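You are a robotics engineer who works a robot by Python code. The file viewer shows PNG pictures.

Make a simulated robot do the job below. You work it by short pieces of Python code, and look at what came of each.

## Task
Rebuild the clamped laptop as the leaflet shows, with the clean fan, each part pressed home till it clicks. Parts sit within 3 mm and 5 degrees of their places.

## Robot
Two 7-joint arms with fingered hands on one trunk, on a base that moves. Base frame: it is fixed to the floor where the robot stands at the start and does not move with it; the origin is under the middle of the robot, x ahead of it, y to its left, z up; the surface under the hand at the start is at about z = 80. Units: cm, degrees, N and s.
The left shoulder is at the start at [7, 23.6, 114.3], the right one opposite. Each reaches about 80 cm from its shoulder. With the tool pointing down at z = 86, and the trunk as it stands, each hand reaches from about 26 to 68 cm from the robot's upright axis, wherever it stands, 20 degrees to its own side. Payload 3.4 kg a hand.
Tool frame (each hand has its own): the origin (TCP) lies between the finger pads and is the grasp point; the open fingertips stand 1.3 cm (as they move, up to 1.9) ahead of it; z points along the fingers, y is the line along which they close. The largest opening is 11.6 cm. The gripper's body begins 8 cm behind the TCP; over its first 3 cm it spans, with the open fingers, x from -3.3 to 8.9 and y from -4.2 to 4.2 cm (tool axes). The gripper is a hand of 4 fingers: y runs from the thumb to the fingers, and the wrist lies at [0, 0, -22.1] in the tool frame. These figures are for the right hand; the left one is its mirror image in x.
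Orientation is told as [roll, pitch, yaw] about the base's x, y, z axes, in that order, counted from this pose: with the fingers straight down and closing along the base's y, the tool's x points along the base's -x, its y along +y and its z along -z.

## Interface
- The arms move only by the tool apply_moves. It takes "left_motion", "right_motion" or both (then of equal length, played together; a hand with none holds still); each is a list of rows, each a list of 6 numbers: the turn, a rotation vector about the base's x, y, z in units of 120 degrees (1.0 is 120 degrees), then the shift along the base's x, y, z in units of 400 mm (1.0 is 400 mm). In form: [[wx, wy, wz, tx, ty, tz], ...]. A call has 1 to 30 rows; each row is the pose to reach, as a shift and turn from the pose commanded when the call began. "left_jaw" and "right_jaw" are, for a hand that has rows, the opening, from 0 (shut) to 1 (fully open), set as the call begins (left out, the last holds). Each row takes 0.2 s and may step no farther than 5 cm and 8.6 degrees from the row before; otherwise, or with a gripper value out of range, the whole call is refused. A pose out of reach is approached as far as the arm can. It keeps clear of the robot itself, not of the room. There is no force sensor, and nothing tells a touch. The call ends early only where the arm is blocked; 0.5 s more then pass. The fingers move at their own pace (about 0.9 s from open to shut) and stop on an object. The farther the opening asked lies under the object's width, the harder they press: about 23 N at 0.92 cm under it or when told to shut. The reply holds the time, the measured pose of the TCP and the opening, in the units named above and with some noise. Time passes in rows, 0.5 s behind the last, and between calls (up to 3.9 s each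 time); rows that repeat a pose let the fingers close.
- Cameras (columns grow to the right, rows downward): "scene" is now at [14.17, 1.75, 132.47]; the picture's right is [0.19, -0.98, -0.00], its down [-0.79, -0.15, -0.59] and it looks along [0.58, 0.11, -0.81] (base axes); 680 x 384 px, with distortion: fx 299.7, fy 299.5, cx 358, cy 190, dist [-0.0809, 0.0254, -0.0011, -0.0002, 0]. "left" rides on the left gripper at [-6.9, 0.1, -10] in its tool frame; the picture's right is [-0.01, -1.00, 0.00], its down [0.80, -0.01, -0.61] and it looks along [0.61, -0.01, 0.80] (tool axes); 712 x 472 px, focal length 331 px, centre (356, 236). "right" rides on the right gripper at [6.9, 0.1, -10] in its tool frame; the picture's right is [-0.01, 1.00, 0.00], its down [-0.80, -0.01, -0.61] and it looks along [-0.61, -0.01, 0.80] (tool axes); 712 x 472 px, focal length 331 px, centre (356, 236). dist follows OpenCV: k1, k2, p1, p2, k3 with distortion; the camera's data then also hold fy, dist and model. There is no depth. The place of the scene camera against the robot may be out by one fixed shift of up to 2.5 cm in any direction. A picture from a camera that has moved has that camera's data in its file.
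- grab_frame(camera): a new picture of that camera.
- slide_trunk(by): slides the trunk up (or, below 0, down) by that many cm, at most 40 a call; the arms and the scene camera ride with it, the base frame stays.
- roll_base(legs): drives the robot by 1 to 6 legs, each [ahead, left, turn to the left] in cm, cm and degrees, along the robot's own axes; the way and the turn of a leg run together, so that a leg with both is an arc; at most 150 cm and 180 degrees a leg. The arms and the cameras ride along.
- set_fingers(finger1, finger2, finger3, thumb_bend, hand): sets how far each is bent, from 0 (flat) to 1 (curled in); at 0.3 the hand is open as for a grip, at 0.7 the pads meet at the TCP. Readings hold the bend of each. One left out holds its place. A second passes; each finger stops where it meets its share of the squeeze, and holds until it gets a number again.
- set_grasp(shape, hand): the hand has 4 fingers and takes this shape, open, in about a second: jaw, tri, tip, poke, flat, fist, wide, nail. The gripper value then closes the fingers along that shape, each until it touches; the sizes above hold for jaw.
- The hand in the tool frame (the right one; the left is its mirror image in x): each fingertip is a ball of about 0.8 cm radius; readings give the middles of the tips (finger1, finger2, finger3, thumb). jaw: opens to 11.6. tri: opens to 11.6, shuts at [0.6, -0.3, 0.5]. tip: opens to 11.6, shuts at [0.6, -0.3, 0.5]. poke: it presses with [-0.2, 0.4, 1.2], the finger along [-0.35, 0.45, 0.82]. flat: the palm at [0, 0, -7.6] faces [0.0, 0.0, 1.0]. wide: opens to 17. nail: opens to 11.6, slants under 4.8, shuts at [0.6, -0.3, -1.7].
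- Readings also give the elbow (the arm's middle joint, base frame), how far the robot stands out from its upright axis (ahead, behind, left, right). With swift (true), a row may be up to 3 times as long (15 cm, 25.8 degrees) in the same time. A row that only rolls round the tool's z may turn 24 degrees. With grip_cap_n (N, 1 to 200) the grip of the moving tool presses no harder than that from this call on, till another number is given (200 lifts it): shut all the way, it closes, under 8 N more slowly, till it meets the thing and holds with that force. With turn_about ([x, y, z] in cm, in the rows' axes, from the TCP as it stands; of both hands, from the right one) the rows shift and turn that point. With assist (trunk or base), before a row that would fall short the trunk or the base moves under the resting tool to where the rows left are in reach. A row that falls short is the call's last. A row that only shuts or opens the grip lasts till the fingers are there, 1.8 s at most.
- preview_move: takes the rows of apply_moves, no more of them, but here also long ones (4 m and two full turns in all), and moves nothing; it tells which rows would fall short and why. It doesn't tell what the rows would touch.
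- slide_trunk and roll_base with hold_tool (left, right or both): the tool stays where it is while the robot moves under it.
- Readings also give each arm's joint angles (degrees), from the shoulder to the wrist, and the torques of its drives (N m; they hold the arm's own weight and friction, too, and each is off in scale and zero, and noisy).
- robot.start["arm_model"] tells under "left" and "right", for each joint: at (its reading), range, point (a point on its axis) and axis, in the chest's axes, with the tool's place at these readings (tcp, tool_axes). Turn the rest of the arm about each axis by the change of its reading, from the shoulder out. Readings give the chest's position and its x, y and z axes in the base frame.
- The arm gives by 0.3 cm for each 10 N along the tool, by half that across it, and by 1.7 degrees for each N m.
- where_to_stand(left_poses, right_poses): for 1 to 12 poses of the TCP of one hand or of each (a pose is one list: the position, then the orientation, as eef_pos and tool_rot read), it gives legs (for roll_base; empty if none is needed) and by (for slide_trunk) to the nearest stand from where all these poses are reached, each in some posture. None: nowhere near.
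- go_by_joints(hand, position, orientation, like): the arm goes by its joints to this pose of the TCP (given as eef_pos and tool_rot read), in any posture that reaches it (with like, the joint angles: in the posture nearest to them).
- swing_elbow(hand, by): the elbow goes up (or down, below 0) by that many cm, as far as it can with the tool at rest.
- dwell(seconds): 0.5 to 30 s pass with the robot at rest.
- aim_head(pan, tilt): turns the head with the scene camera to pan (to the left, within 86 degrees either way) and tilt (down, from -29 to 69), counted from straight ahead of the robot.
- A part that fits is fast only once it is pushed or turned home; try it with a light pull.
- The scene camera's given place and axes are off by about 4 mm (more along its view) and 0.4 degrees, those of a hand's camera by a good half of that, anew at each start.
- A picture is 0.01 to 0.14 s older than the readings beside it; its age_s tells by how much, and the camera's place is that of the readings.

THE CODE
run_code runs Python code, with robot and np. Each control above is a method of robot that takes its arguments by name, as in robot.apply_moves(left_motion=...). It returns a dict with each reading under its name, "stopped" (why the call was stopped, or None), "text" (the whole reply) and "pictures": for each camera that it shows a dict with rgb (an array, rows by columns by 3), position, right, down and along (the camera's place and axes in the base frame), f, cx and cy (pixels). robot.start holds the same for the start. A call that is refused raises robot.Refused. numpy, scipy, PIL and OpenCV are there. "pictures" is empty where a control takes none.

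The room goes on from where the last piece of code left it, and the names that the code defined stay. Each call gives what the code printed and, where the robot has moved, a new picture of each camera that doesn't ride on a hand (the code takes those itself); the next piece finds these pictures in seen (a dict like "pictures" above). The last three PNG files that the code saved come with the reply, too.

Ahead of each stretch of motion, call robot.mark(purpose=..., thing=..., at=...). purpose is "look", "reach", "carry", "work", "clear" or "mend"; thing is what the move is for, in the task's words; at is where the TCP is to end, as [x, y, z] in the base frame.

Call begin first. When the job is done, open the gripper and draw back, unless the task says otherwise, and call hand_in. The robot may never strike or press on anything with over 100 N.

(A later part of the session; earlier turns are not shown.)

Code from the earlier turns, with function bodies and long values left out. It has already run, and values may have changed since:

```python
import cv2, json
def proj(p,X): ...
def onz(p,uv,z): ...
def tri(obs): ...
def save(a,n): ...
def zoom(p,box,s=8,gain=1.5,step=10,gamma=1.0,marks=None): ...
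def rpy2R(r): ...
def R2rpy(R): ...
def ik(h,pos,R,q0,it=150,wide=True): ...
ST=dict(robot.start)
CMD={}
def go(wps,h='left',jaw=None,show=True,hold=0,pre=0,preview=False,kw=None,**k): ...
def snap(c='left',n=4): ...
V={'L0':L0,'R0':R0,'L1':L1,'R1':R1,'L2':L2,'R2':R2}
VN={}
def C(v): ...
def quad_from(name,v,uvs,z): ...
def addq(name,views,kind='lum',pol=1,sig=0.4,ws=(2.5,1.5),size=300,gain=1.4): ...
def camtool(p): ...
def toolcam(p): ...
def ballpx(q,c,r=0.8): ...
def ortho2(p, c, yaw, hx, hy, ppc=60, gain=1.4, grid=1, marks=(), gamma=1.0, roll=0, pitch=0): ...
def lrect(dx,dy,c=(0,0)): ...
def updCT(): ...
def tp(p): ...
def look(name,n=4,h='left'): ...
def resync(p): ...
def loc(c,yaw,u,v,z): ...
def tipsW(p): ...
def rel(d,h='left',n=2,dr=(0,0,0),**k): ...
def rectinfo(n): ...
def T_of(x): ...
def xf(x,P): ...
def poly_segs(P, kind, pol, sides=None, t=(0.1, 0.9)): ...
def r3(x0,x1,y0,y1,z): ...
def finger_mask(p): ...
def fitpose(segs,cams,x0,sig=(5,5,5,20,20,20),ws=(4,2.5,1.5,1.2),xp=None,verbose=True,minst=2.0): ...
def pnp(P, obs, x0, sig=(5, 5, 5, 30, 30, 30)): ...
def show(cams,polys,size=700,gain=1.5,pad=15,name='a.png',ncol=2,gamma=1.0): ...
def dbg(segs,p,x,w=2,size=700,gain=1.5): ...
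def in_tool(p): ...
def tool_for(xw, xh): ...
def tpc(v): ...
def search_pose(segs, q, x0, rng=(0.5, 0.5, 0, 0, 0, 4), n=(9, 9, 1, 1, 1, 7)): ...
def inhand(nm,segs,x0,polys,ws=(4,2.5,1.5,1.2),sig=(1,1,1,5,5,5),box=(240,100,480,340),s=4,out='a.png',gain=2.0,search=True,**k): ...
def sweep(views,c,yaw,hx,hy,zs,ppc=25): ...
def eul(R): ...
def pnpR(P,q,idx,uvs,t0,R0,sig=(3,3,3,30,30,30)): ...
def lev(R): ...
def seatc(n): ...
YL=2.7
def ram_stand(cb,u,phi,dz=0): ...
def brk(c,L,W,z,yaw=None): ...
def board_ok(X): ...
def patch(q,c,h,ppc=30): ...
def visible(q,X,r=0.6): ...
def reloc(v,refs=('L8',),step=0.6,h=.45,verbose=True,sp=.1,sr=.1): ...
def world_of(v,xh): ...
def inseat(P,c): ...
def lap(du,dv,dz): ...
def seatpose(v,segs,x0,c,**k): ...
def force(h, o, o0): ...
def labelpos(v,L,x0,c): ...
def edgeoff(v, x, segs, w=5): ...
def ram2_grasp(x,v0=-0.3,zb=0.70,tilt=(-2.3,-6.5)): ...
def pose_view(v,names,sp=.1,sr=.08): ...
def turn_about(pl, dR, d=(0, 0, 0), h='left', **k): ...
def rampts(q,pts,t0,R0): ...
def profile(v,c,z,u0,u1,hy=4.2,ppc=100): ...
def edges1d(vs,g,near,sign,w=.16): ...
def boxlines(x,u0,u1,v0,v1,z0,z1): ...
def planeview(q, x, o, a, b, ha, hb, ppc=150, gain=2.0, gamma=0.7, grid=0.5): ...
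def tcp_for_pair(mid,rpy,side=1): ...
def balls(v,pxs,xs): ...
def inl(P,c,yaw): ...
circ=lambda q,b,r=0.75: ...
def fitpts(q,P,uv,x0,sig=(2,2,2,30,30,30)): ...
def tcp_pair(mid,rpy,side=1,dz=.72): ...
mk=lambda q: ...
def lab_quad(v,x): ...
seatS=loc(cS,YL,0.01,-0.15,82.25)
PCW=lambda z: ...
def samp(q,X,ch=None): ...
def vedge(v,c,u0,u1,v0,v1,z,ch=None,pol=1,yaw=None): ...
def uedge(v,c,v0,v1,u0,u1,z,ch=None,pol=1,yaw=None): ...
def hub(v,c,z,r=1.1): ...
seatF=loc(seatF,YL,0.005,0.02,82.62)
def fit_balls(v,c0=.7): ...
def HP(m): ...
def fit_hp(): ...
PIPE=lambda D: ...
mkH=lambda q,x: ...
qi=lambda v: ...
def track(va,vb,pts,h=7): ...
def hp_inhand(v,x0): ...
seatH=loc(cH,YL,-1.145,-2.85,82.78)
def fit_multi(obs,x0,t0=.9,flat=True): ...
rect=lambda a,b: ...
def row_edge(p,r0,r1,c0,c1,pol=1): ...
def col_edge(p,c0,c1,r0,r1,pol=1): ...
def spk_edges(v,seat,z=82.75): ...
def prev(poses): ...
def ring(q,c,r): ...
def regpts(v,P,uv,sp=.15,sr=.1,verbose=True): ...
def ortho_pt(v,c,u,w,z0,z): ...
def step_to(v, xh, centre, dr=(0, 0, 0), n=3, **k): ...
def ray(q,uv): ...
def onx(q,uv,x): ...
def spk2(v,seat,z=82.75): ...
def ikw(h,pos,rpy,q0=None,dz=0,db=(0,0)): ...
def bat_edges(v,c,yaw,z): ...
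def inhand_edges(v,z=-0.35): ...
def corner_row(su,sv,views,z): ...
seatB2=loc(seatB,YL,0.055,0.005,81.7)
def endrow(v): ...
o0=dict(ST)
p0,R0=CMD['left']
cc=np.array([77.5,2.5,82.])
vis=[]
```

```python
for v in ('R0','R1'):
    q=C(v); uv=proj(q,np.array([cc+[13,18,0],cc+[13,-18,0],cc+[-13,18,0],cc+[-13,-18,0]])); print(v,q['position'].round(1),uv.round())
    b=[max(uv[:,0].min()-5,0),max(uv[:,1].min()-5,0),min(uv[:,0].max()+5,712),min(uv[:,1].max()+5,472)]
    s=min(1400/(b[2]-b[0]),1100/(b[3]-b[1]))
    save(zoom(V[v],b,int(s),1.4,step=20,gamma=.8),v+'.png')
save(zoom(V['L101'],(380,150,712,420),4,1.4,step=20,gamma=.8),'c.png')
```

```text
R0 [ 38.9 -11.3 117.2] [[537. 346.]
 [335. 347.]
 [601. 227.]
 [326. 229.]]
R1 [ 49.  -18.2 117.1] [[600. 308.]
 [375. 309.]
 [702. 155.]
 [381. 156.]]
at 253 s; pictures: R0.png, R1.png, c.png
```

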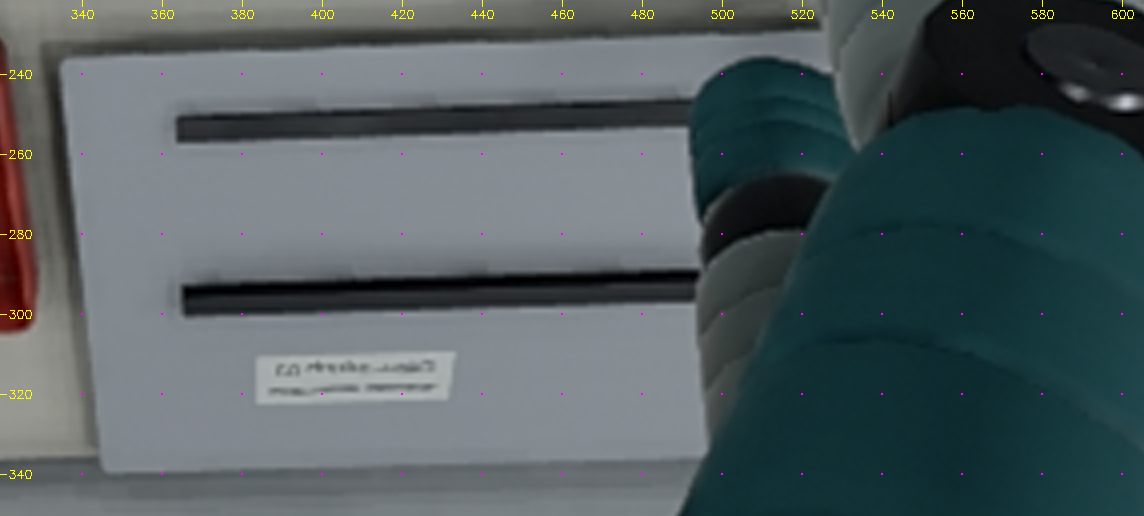

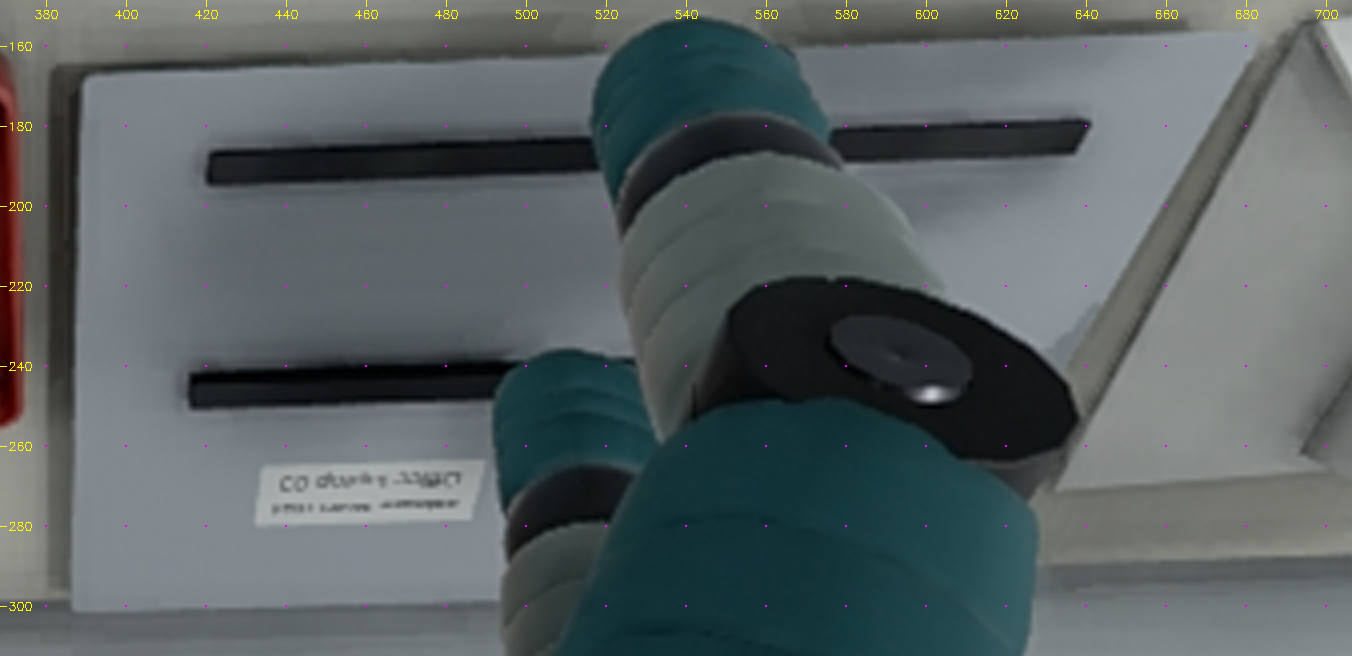

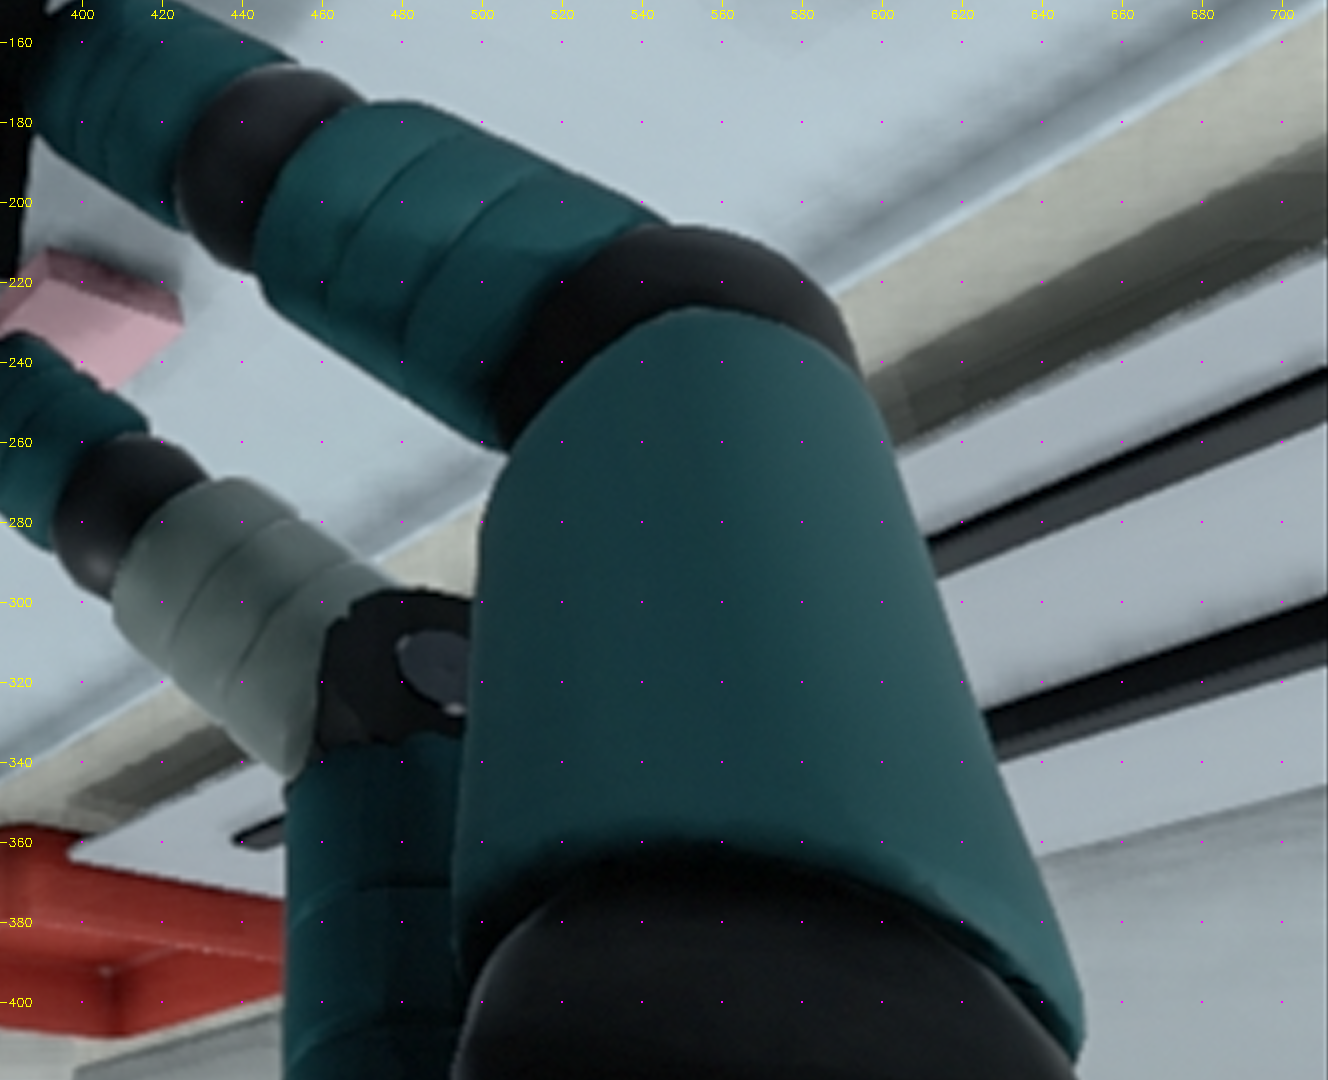

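```python
save(zoom(V['S8'],(410,175,620,335),7,1.5,step=20,gamma=.8),'a.png')
look('R120',h='right')
save(zoom(V['R120'],(0,0,712,472),2,1.3,step=50,gamma=.8),'b.png')
```

```text
R120 cam-derived tcp [ 42.88 -40.82 102.09] [-0.03  0.08 87.89] cmd [ 43. -41. 102.] [ 0.  0. 88.]
at 253 s; pictures: a.png, b.png
```

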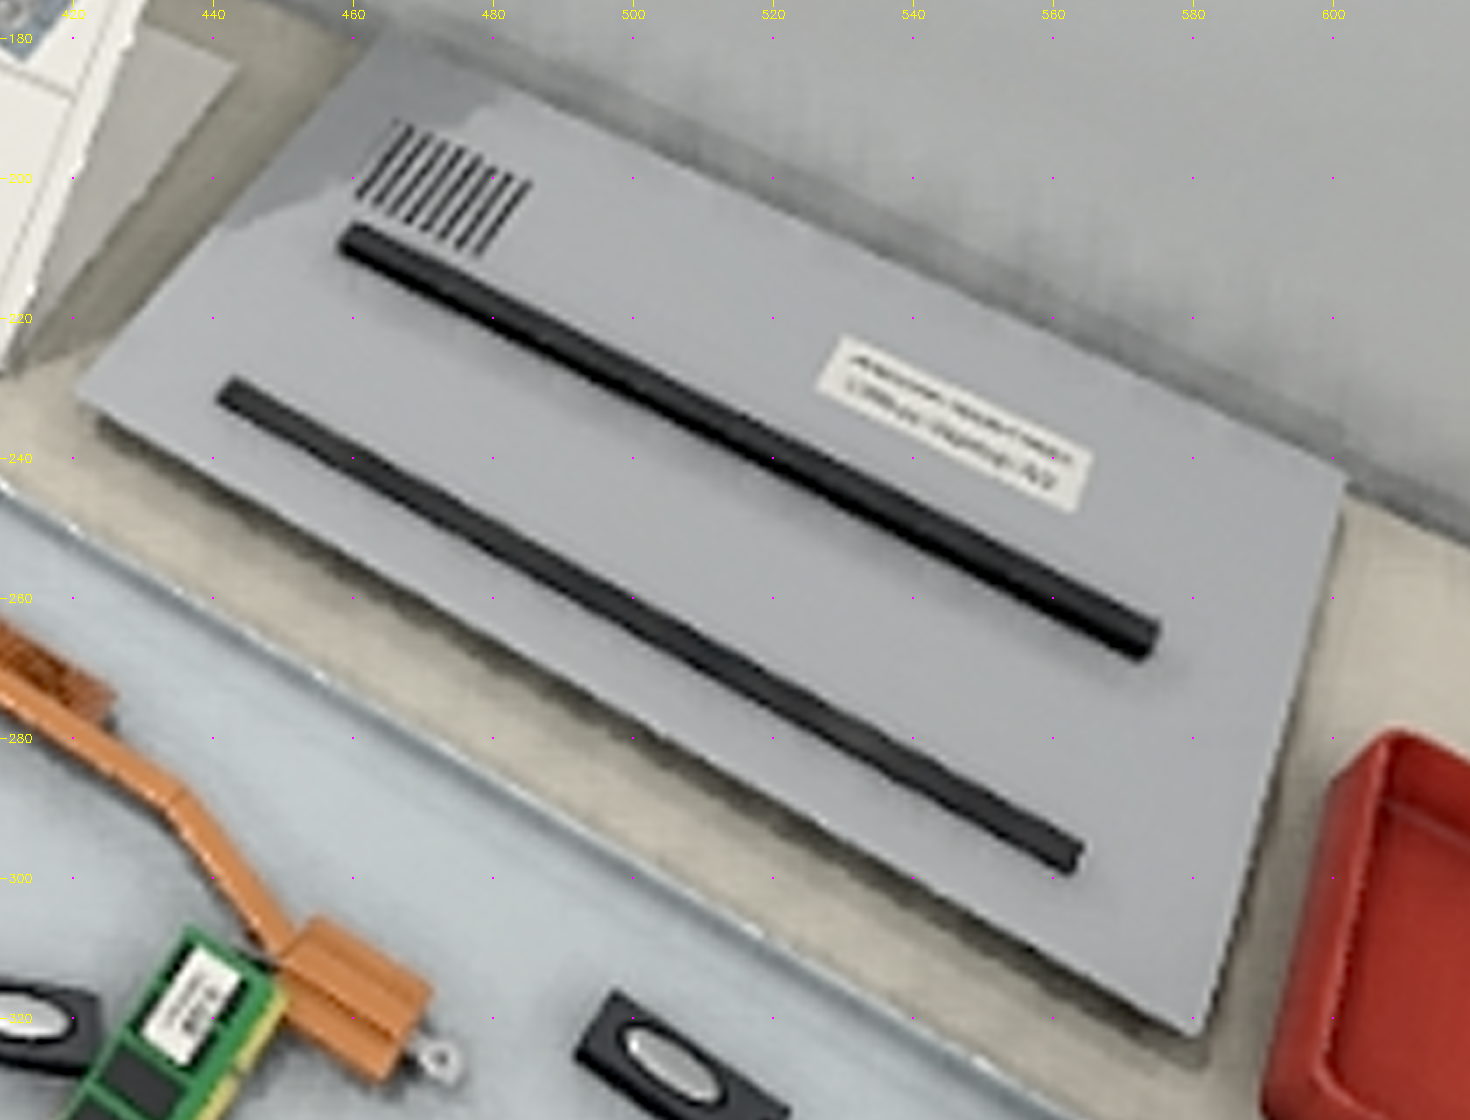

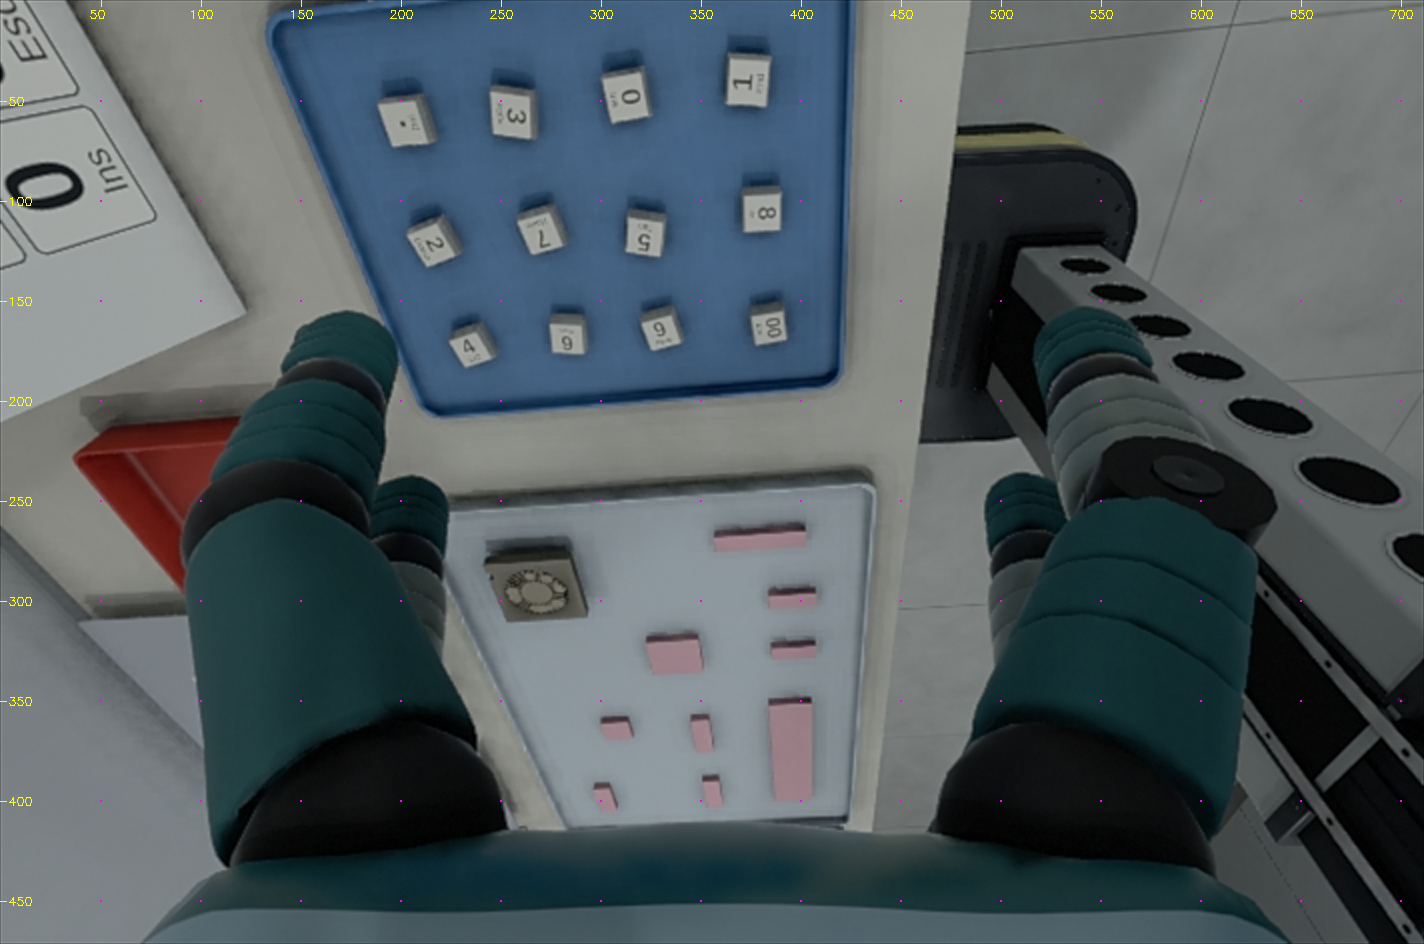

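```python
def ray(p,uv):
    uv=np.array(uv,float)
    if 'dist' in p and p['dist'] is not None:
        K=np.array([[p['f'],0,p['cx']],[0,p.get('fy',p['f']),p['cy']],[0,0,1]]); xy=cv2.undistortPoints(uv.reshape(1,1,2),K,np.array(p['dist'],float)).ravel()
    else: xy=(uv-[p['cx'],p['cy']])/p['f']
    d=p['along']+p['right']*xy[0]+p['down']*xy[1]; return d/np.linalg.norm(d)
print('check',onz(C('S8'),proj(C('S8'),np.array([80,-10,82.])),82.))
def az(v,uv):
    q=C(v); d=ray(q,uv); return q['position'][:2].round(1),(d[:2]/np.linalg.norm(d[:2])).round(3)
print(az('L109',(180,78)),az('L109',(0,177)),az('L110',(130,105)),az('L110',(0,180)))
print(az('R120',(505,130)),az('R120',(700,350)),az('R120',(556,124)),az('R120',(712,258)))
print(az('L108',(490,240)),az('L108',(516,272)))
print('table edge',[onz(C('R120'),uv,80).round(1) for uv in ((484,10),(455,250),(437,410))])
print(ST['stands out'],ST['robot x, y, heading'])
T=lambda *o: tri([(C(v),uv) for v,uv in o])
for nm,o in dict(NR=[('R0',(334.6,236.3)),('R1',(388.7,167)),('L101',(396.5,363.5)),('S8',(581,323))],FR=[('R0',(345,339.8)),('R1',(386.2,301.5)),('R120',(39,311)),('S8',(602,242.5))],NL=[('R1',(685,156.5)),('S8',(420,230.5))],
   hR=[('R0',(365.3,300.7)),('R1',(415.5,250.7)),('S8',(575.3,264))],hRb=[('R0',(365,293)),('R1',(416,241.7)),('S8',(573,269.5))],nL=[('R1',(637,186.7)),('S8',(443,227.8))],nR=[('R0',(364,257.3)),('R1',(420,194.8)),('S8',(564.7,295))]).items():
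    X,r=T(*o); print(nm,X.round(2),np.abs(r).max().round(1))
```

```text
check [79.99999945 -9.99999785 82.        ]
(array([37.8, 15.1]), array([-0.897, -0.441])) (array([37.8, 15.1]), array([-0.896, -0.444])) (array([37.9, 15.1]), array([-0.896, -0.444])) (array([37.9, 15.1]), array([-0.891, -0.454]))
(array([ 42.6, -48. ]), array([-0.761,  0.649])) (array([ 42.6, -48. ]), array([-0.734,  0.679])) (array([ 42.6, -48. ]), array([-0.851,  0.525])) (array([ 42.6, -48. ]), array([-0.829,  0.559]))
(array([45.9, 30.7]), array([-0.807, -0.591])) (array([45.9, 30.7]), array([-0.79 , -0.614]))
table edge [array([ 32.4, -45.9,  80. ]), array([ 31.3, -20.7,  80. ]), array([29.2, 21.8, 80. ])]
[40.5, 26.3, 60.0, 57.6] [10.24, -6.67, 0.2]
NR [ 66.17 -14.5   81.49] 1.3
FR [ 88.64 -13.65  81.93] 1.6
NL [64.85 19.01 81.75] 0.2
hR [ 78.01 -10.26  82.42] 0.3
hRb [ 76.67 -10.3   82.07] 0.4
nL [68.69 15.45 81.94] 0.9
nR [ 69.39 -10.55  82.16] 0.6
at 253 s; pictures: none, as the robot has not moved
```

```python
save(zoom(V['S0'],(0,0,680,384),2,1.5,step=50,gamma=.7),'a.png')
save(zoom(V['R0'],(0,0,712,472),2,1.5,step=50,gamma=.7),'b.png')
print(robot.start['text'][:1500])
```

```text
t: 0.0
left_eef_pos: [49.71, 26.21, 113.28]
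left_tool_rot: [0.0, 0.2, -0.1]
left_width: 11.58
left_shape: jaw
left_bend: [0.3, 0.3, 0.3, 0.3]
left_fingertips: [[-1.89, 6.58, 0.58], [1.92, 6.64, 0.56], [1.86, -6.64, 0.49], [-1.96, -6.57, 0.58]]
left_joint angles: [110.4, 45.9, -80.8, 81.7, -78.4, 115.3, -50.4]
left_joint torques: [10.3, -1.11, 5.85, 0.6, 0.12, -0.19, -0.21]
left_elbow: [26.6, 41.21, 121.97]
right_eef_pos: [46.06, -11.3, 106.75]
right_tool_rot: [0.0, -0.1, 0.0]
right_width: 11.59
right_shape: jaw
right_bend: [0.3, 0.3, 0.3, 0.3]
right_fingertips: [[1.91, 6.66, 0.51], [-1.9, 6.61, 0.46], [-1.98, -6.53, 0.45], [1.95, -6.61, 0.54]]
right_joint angles: [91.2, 30.3, -65.2, 95.1, -86.5, 115.2, 155.8]
right_joint torques: [8.53, 0.24, 5.75, 0.0, -0.02, 0.02, -0.04]
right_elbow: [31.7, -35.39, 116.31]
trunk travel left (down, up): [-65.0, 29.0]
robot x, y, heading: [-0.12, 0.12, 0.1]
stands out: [59.3, 26.3, 48.2, 42.4]
chest position: [0.32, -0.07, 114.39]
chest axes: [[1.0, 0.0, -0.0031], [0.0, 1.0, -0.0005], [0.0031, 0.0005, 1.0]]
head pan, tilt: [10.9, 53.6]
at 253 s; pictures: a.png, b.png
```

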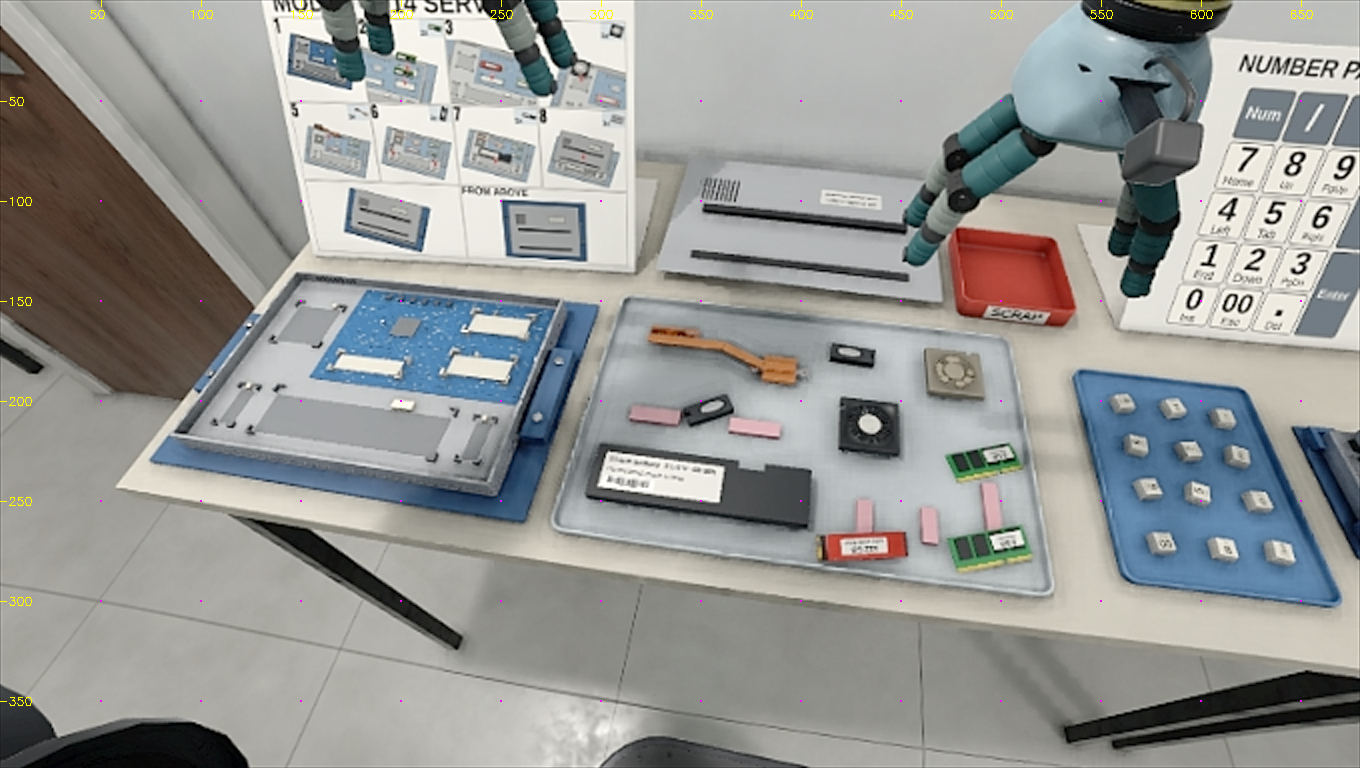

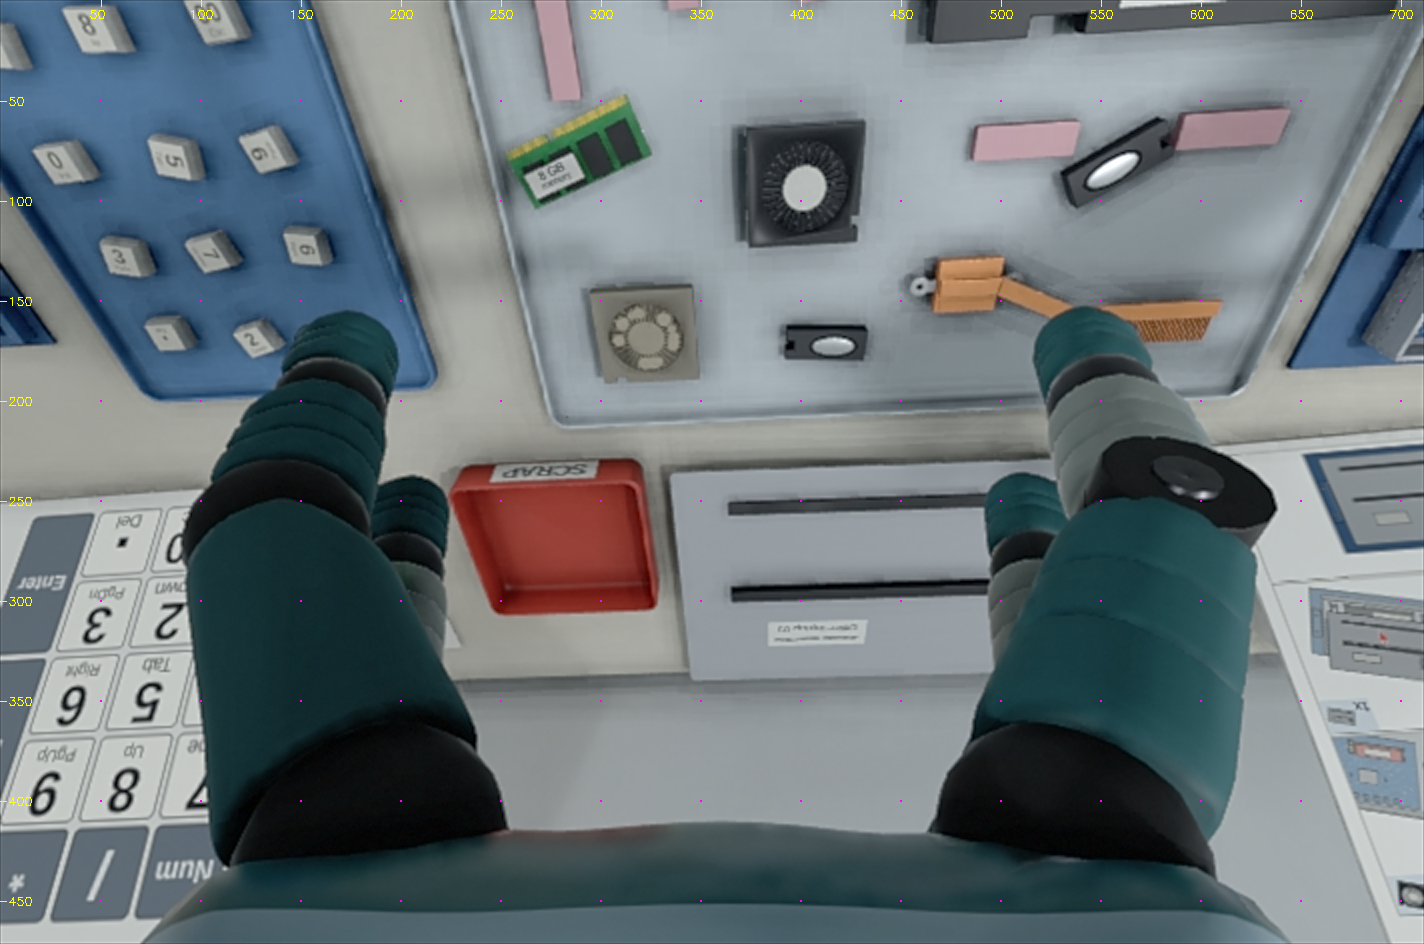

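```python
for uv in ((230,324),(533,371),(557,374)): print('leg',onz(C('S0'),uv,0).round(1))
for z in (15,25):
    print(z,'pod',[onz(C('S0'),uv,z).round(1).tolist() for uv in ((335,368),(300,384),(390,384))],[onz(C('R120'),uv,z).round(1).tolist() for uv in ((478,62),(568,100),(460,220),(505,218))])
hC=np.array([76.9,2.6,82.9]); lapC=np.array([45.2,44.5,84.8])
for db in (0,8,10,12):
    print(db,[ikw('left',p,(0,0,y),db=(db,0)) for p,y in ((hC,92),(hC+[0,0,7],92),(lapC,92.7))])
```

```text
leg [30.1 59.4  0. ]
leg [ 35.5 -63.5   0. ]
leg [ 35.9 -72.8   0. ]
15 pod [[22.2, 11.4, 15.0], [15.2, 21.8, 15.0], [20.9, -7.7, 15.0]] [[11.3, -30.3, 15.0], [-15.7, -19.5, 15.0], [8.6, 20.3, 15.0], [-7.1, 20.2, 15.0]]
25 pod [[21.5, 10.6, 25.0], [15.1, 20.1, 25.0], [20.4, -6.8, 25.0]] [[14.5, -32.1, 25.0], [-9.7, -22.4, 25.0], [12.1, 13.3, 25.0], [-2.0, 13.2, 25.0]]
0 [(array([ 74.,  -6., -99.,  13., -87.,  68.,  22.]), np.float64(4.52), np.float64(10.6)), (array([ 81.,  -6., -98.,  14., -85.,  77.,  22.]), np.float64(3.55), np.float64(12.5)), (array([ 64.,  93., -92.,  97., -93.,  62.,   8.]), np.float64(0.0), np.float64(46.6))]
8 [(array([ 74.,   5., -95.,  37., -95.,  73.,  36.]), np.float64(0.0), np.float64(28.1)), (array([ 83.,  11., -98.,  49., -89.,  78.,  41.]), np.float64(0.0), np.float64(33.8)), (array([ 57., 107., -93., 111., -94.,  55.,   7.]), np.float64(0.0), np.float64(33.2))]
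10 [(array([ 74.,  11., -97.,  50., -96.,  73.,  43.]), np.float64(0.0), np.float64(34.3)), (array([  84.,   15., -100.,   60.,  -89.,   77.,   46.]), np.float64(0.0), np.float64(37.5)), (array([ 55., 110., -93., 113., -94.,  52.,   7.]), np.float64(0.0), np.float64(30.5))]
12 [(array([ 75.,  16., -98.,  60., -97.,  73.,  48.]), np.float64(0.0), np.float64(38.8)), (array([  85.,   19., -100.,   68.,  -90.,   77.,   51.]), np.float64(0.0), np.float64(38.1)), (array([ 52., 113., -93., 116., -93.,  50.,   6.]), np.float64(0.0), np.float64(28.1))]
at 253 s; pictures: none, as the robot has not moved
```

```python
save(np.vstack([zoom(V['L98'],(590,190,712,380),5,2.0,step=20,gamma=.7)[:, :600],]),'a.png')
a=zoom(V['L98'],(380,320,470,410),7,2.0,step=20,gamma=.7); b=zoom(V['R120'],(20,280,110,370),7,2.0,step=20,gamma=.7)
save(np.hstack([a,b]),'b.png')
lapO=loc(seatB2,YL,0,0,83.4)
def wall_row(u,w,views,z=83.4): return np.hstack([ortho2(C(v),loc(lapO,YL,u,w,z),YL,1.6,1.6,110,1.4,.5,[],.8) for v in views])
def who(X,maxd=30):
    out=[]
    for k in VN:
        if k[0]!='L': continue
        q=C(k); uv=proj(q,X); d=np.linalg.norm(q['position']-X)
        if (X-q['position'])@q['along']>0 and 10<uv[0]<700 and 10<uv[1]<410 and d<maxd:
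            px=q['rgb'][int(uv[1])-3:int(uv[1])+4,int(uv[0])-3:int(uv[0])+4].reshape(-1,3).mean(0)
            if px[0]>0.7*px[1] and px.mean()>60: out.append((k,round(float(d)),inl(q['position'],X,YL)[0,:2].round().tolist()))
    return out
for u,w in ((-4.7,16.7),(-4.7,-16.7),(17.8,16.7),(17.8,-16.7)): print(u,w,who(loc(lapO,YL,u,w,83.4)))
```

```text
-4.7 16.7 [('L90', 13, [-2.0, -4.0]), ('L91', 11, [-2.0, -4.0]), ('L92', 11, [-2.0, -4.0]), ('L93', 12, [-2.0, -4.0]), ('L94', 11, [-2.0, -4.0]), ('L95', 14, [-2.0, -4.0])]
-4.7 -16.7 [('L8', 25, [16.0, 11.0]), ('L41', 21, [12.0, 13.0]), ('L42', 21, [12.0, 13.0]), ('L43', 21, [12.0, 13.0]), ('L102', 16, [12.0, 4.0]), ('L103', 16, [13.0, 3.0]), ('L113', 27, [4.0, 24.0]), ('L118', 27, [4.0, 24.0])]
17.8 16.7 [('L70', 12, [-7.0, 2.0]), ('L71', 12, [-7.0, 2.0]), ('L72', 13, [-7.0, 2.0]), ('L73', 13, [-7.0, 2.0]), ('L74', 14, [-7.0, 1.0]), ('L90', 27, [-24.0, -4.0]), ('L95', 28, [-24.0, -4.0])]
17.8 -16.7 [('L24', 17, [-4.0, 13.0]), ('L25', 17, [-3.0, 13.0]), ('L39', 22, [-14.0, 13.0]), ('L40', 21, [-13.0, 13.0]), ('L83', 27, [-6.0, 24.0])]
at 253 s; pictures: a.png, b.png
```

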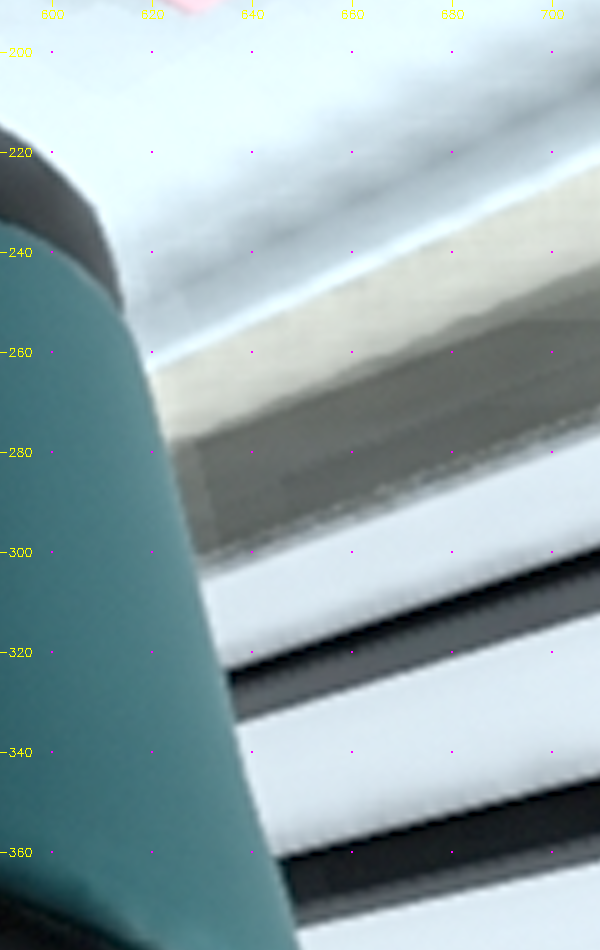

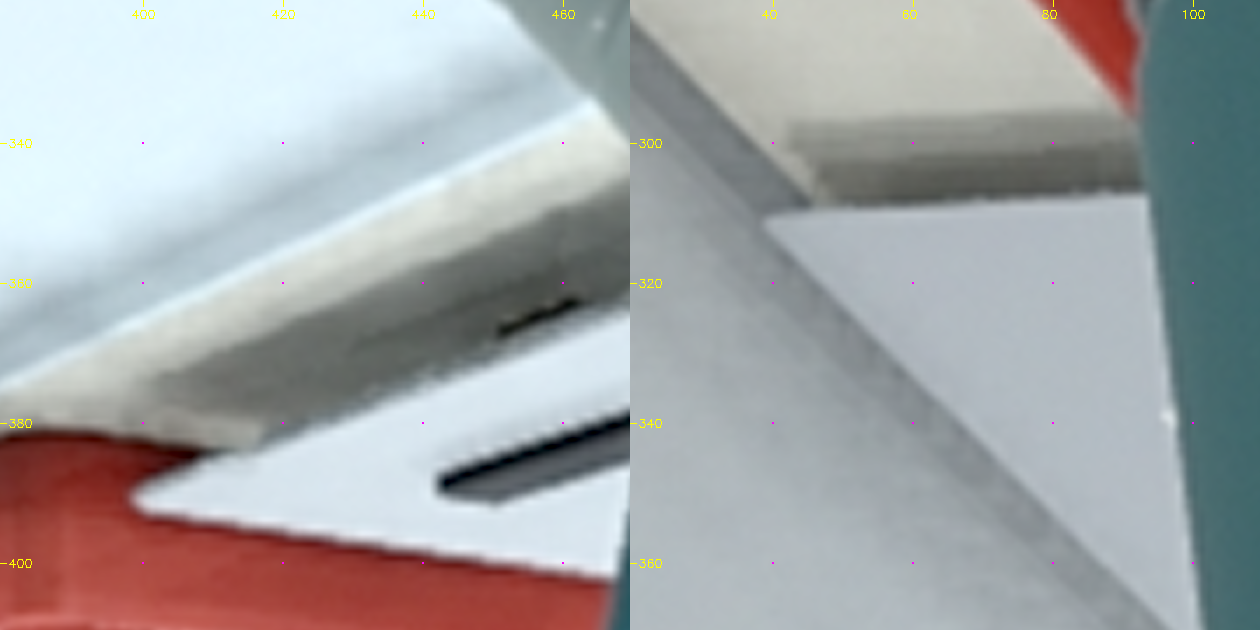

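```python
save(np.vstack([wall_row(-4.7,16.7,('L90','L92','L95','L0')),wall_row(-4.7,-16.7,('L8','L41','L108','L120')),wall_row(17.8,16.7,('L70','L74','L90','L95')),wall_row(17.8,-16.7,('L24','L25','L39','L83'))]),'a.png')
save(np.hstack([zoom(V['L92'],(400,20,520,140),6,1.2,step=20,gamma=1),zoom(V['L70'],(*(proj(C('L70'),loc(lapO,YL,17.8,16.7,83.4))-60),*(proj(C('L70'),loc(lapO,YL,17.8,16.7,83.4))+60)),6,1.2,step=20,gamma=1)]),'b.png')
```

```text
Traceback (most recent call last):
  File "code219", line 2, in <module>
    save(np.hstack([zoom(V['L92'],(400,20,520,140),6,1.2,step=20,gamma=1),zoom(V['L70'],(*(proj(C('L70'),loc(lapO,YL,17.8,16.7,83.4))-60),*(proj(C('L70'),loc(lapO,YL,17.8,16.7,83.4))+60)),6,1.2,step=20,gamma=1)]),'b.png')
         ~~~~~~~~~^^^^^^^^^^^^^^^^^^^^^^^^^^^^^^^^^^^^^^^^^^^^^^^^^^^^^^^^^^^^^^^^^^^^^^^^^^^^^^^^^^^^^^^^^^^^^^^^^^^^^^^^^^^^^^^^^^^^^^^^^^^^^^^^^^^^^^^^^^^^^^^^^^^^^^^^^^^^^^^^^^^^^^^^^^^^^^^^^^^^^^^^^^^^^^^^^^
ValueError: all the input array dimensions except for the concatenation axis must match exactly, but along dimension 0, the array at index 0 has size 720 and the array at index 1 has size 714
at 253 s; pictures: a.png
```

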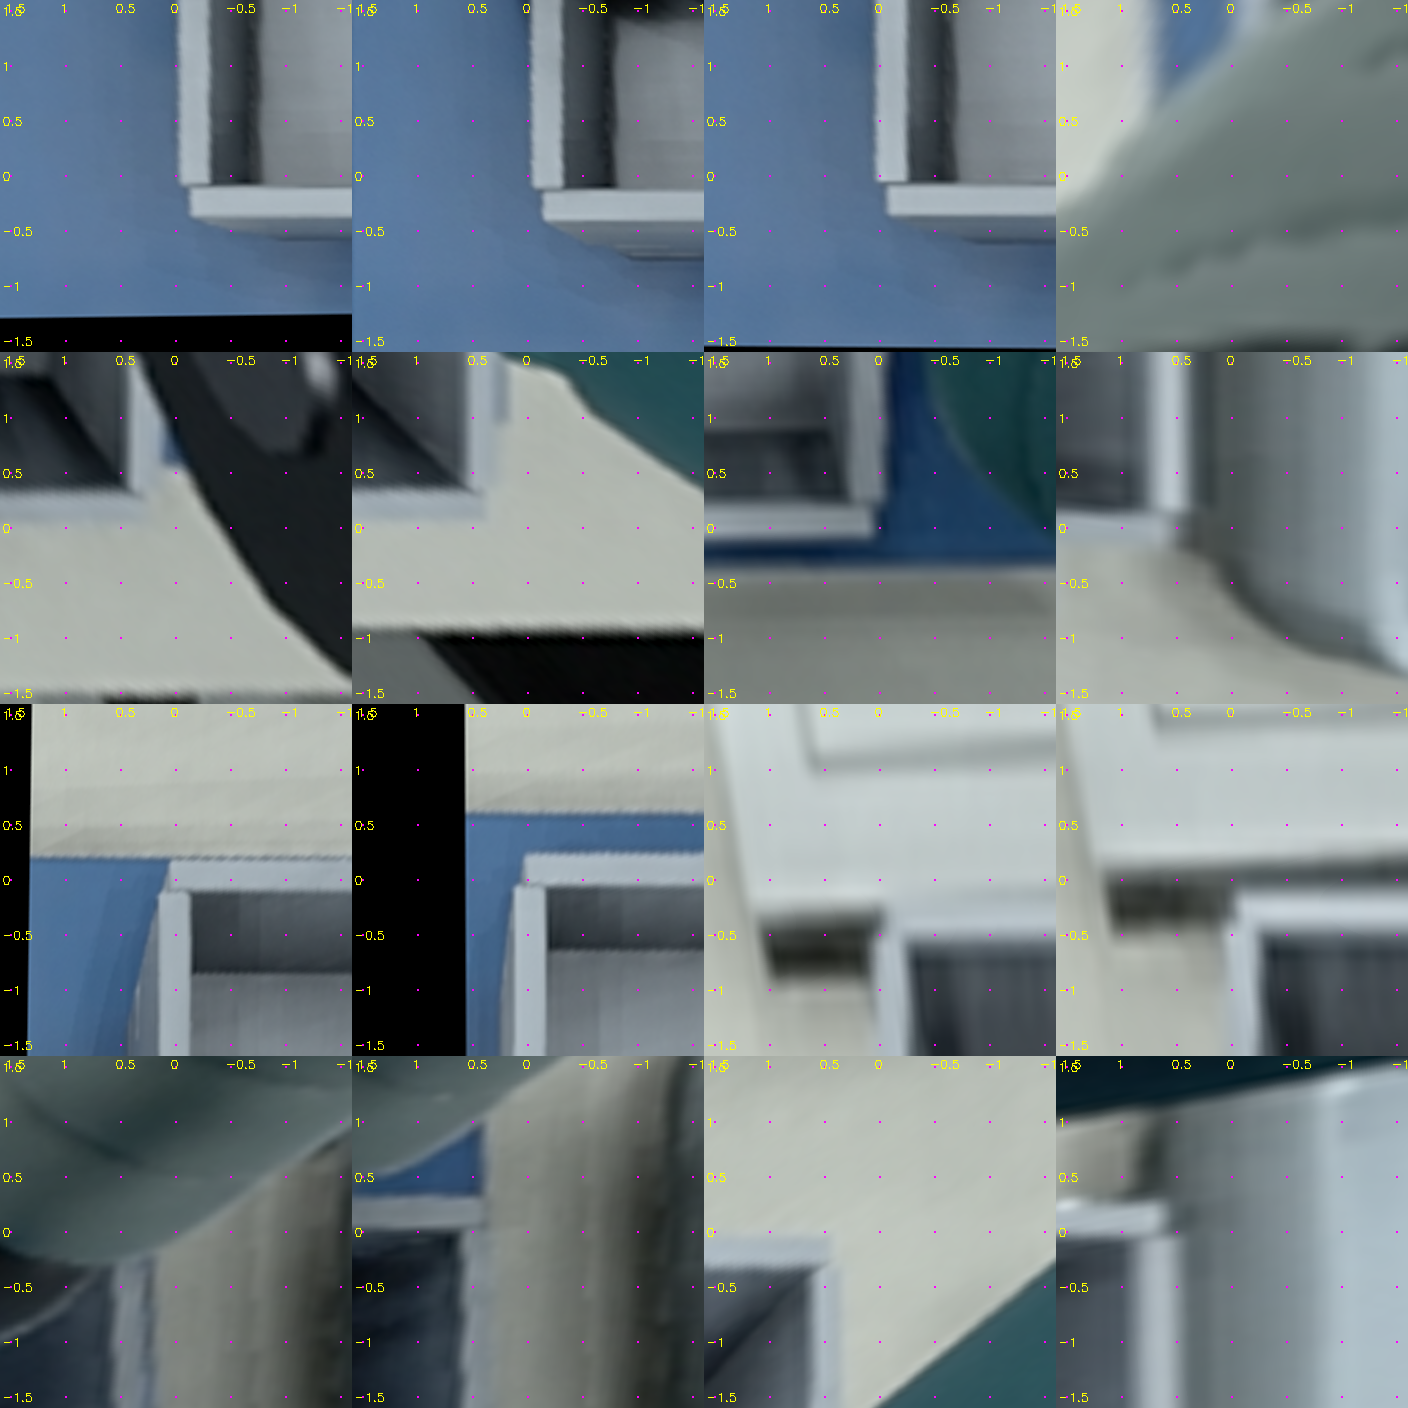

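```python
def wtri(u,w,obs):
    o=[(C(v),proj(C(v),loc(lapO,YL,u+a,w+b,83.4))) for v,a,b in obs]; X,r=tri(o); return inl(X,lapO,YL)[0].round(2),np.abs(r).max().round(1)
print(wtri(-4.7,-16.7,[('L8',.35,.45),('L41',.35,.58),('L108',.2,.24),('L120',.15,.74)]))
print(wtri(17.8,16.7,[('L70',-.1,-.13),('L74',-.05,-.15),('L90',-.55,-.25),('L95',-.45,-.25)]))
print(wtri(17.8,-16.7,[('L25',.02,.6),('L39',-.32,.63),('L83',-.02,.85)]))
z=83.05
save(np.vstack([wall_row(-4.7,16.7,('L90','L92','L95','L93'),z),wall_row(-4.7,-16.7,('L8','L41','L108','L120'),z),wall_row(17.8,16.7,('L70','L74','L90','L95'),z),wall_row(17.8,-16.7,('L24','L25','L39','L83'),z)]),'a.png')
```

```text
(array([ -4.67, -16.48,  83.09]), np.float64(0.5))
(array([17.9 , 16.53, 83.09]), np.float64(0.7))
(array([ 17.92, -16.47,  83.09]), np.float64(0.3))
at 253 s; pictures: a.png
```

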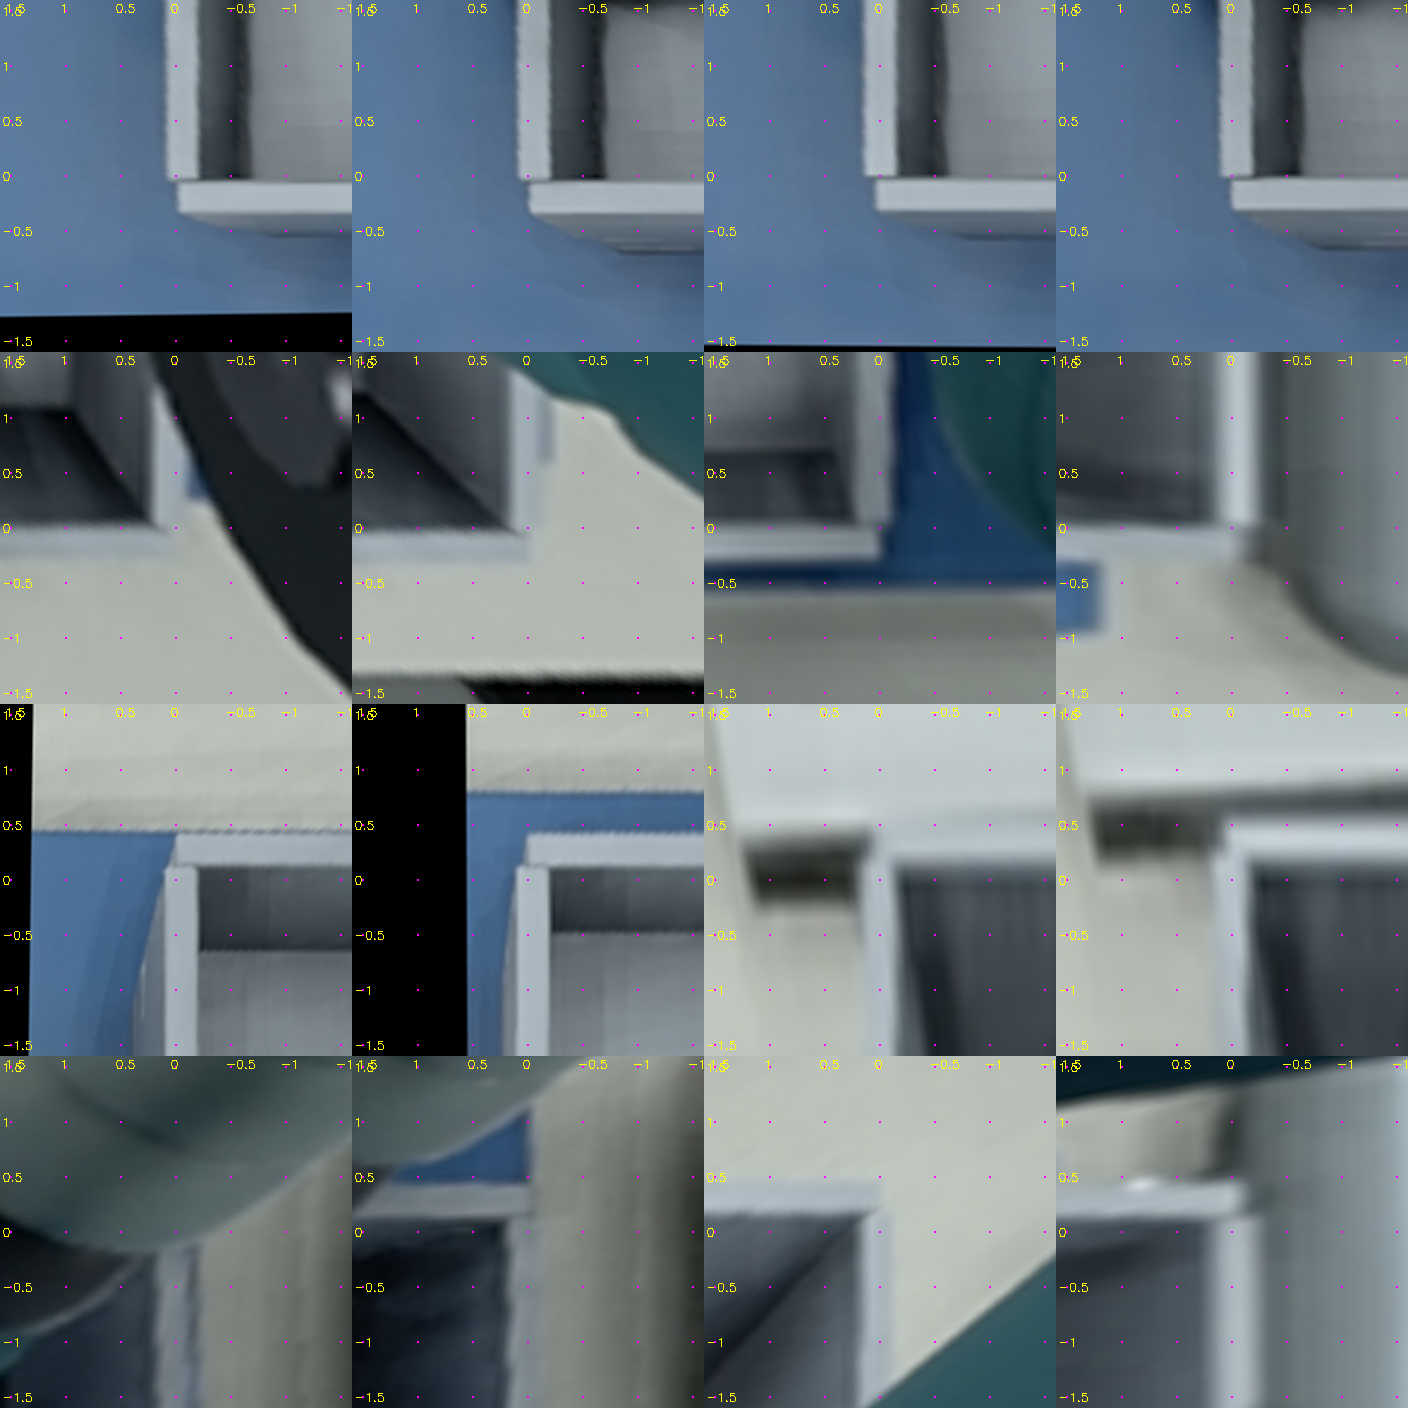

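```python
seatC=loc(lapO,YL,6.60,0.01,83.08); print(seatC)
q0=C('S0'); n=np.cross(ray(q0,(317,135)),ray(q0,(316,0))); q=C('S120')
for uv in ((407,248),(452,131)):
    d=ray(q,uv); s=((q0['position']-q['position'])@n)/(d@n); print((q['position']+s*d).round(1))
print(onz(q0,(317,135),80).round(1),onz(q0,(158,127),80).round(1))
A=np.array(ST['chest axes']).T; c=np.array(ST['chest position'])+[10,0,0]
qq,e,m,P=ik('left',A.T@(hC-c),A.T@rpy2R((0,0,92)),ST['left_joint angles']); print((P@A.T+c).round(1))
wps=[((42,38,91),(0,0,92.8)),((55,15,93),(0,0,92.5)),((66.9,2.6,90.5),(0,0,92.3))]
go(wps,preview=True)
```

```text
[44.69514718 43.81683677 83.08      ]
[70.3 24.1 73. ]
[ 82.6  24.4 104.8]
[65.7 22.1 80. ] [61.2 63.9 80. ]
[[ 26.9  10.  121.9]
 [ 26.8  16.7 121.9]
 [ 34.6  18.3 119.7]
 [ 53.1  19.3 114.2]
 [ 62.   15.5 111.1]
 [ 76.9   2.6 105. ]
 [ 76.9   2.6  99.5]]
13 every row is in reach
left fingertips at the last pose, as now bent (base frame): [[63.4, 4.2, 90.1], [63.5, 0.4, 90.1], [70.1, 0.7, 90.1], [70.1, 4.5, 90.1]]
at 253 s; pictures: scene
```

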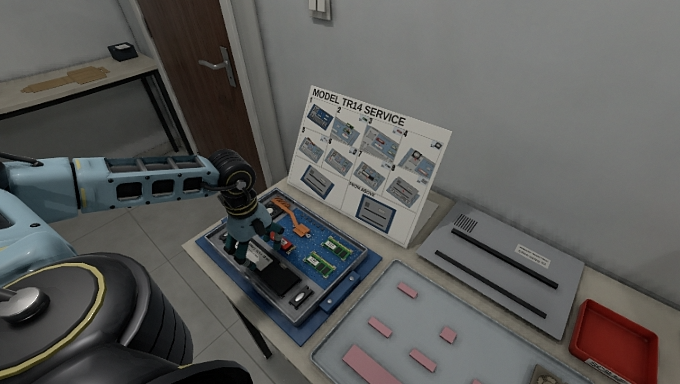

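```python
print(seatH,seatF,seatS)
cH=np.array([52.5,50.5,82.65])
ims=[ortho2(C(v),cH,YL,4.5,11,62,1.3,1,[],.9) for v in ('L120','L95','L85')]
save(np.vstack(ims),'a.png')
save(zoom(V['S120'],(190,175,390,340),7,1.6,step=None,gamma=.8),'b.png')
```

```text
[50.49052448 44.09922697 82.78      ] [48.92391137 55.73185965 82.62      ] [44.83207046 45.3300639  82.25      ]
at 253 s; pictures: a.png, b.png
```

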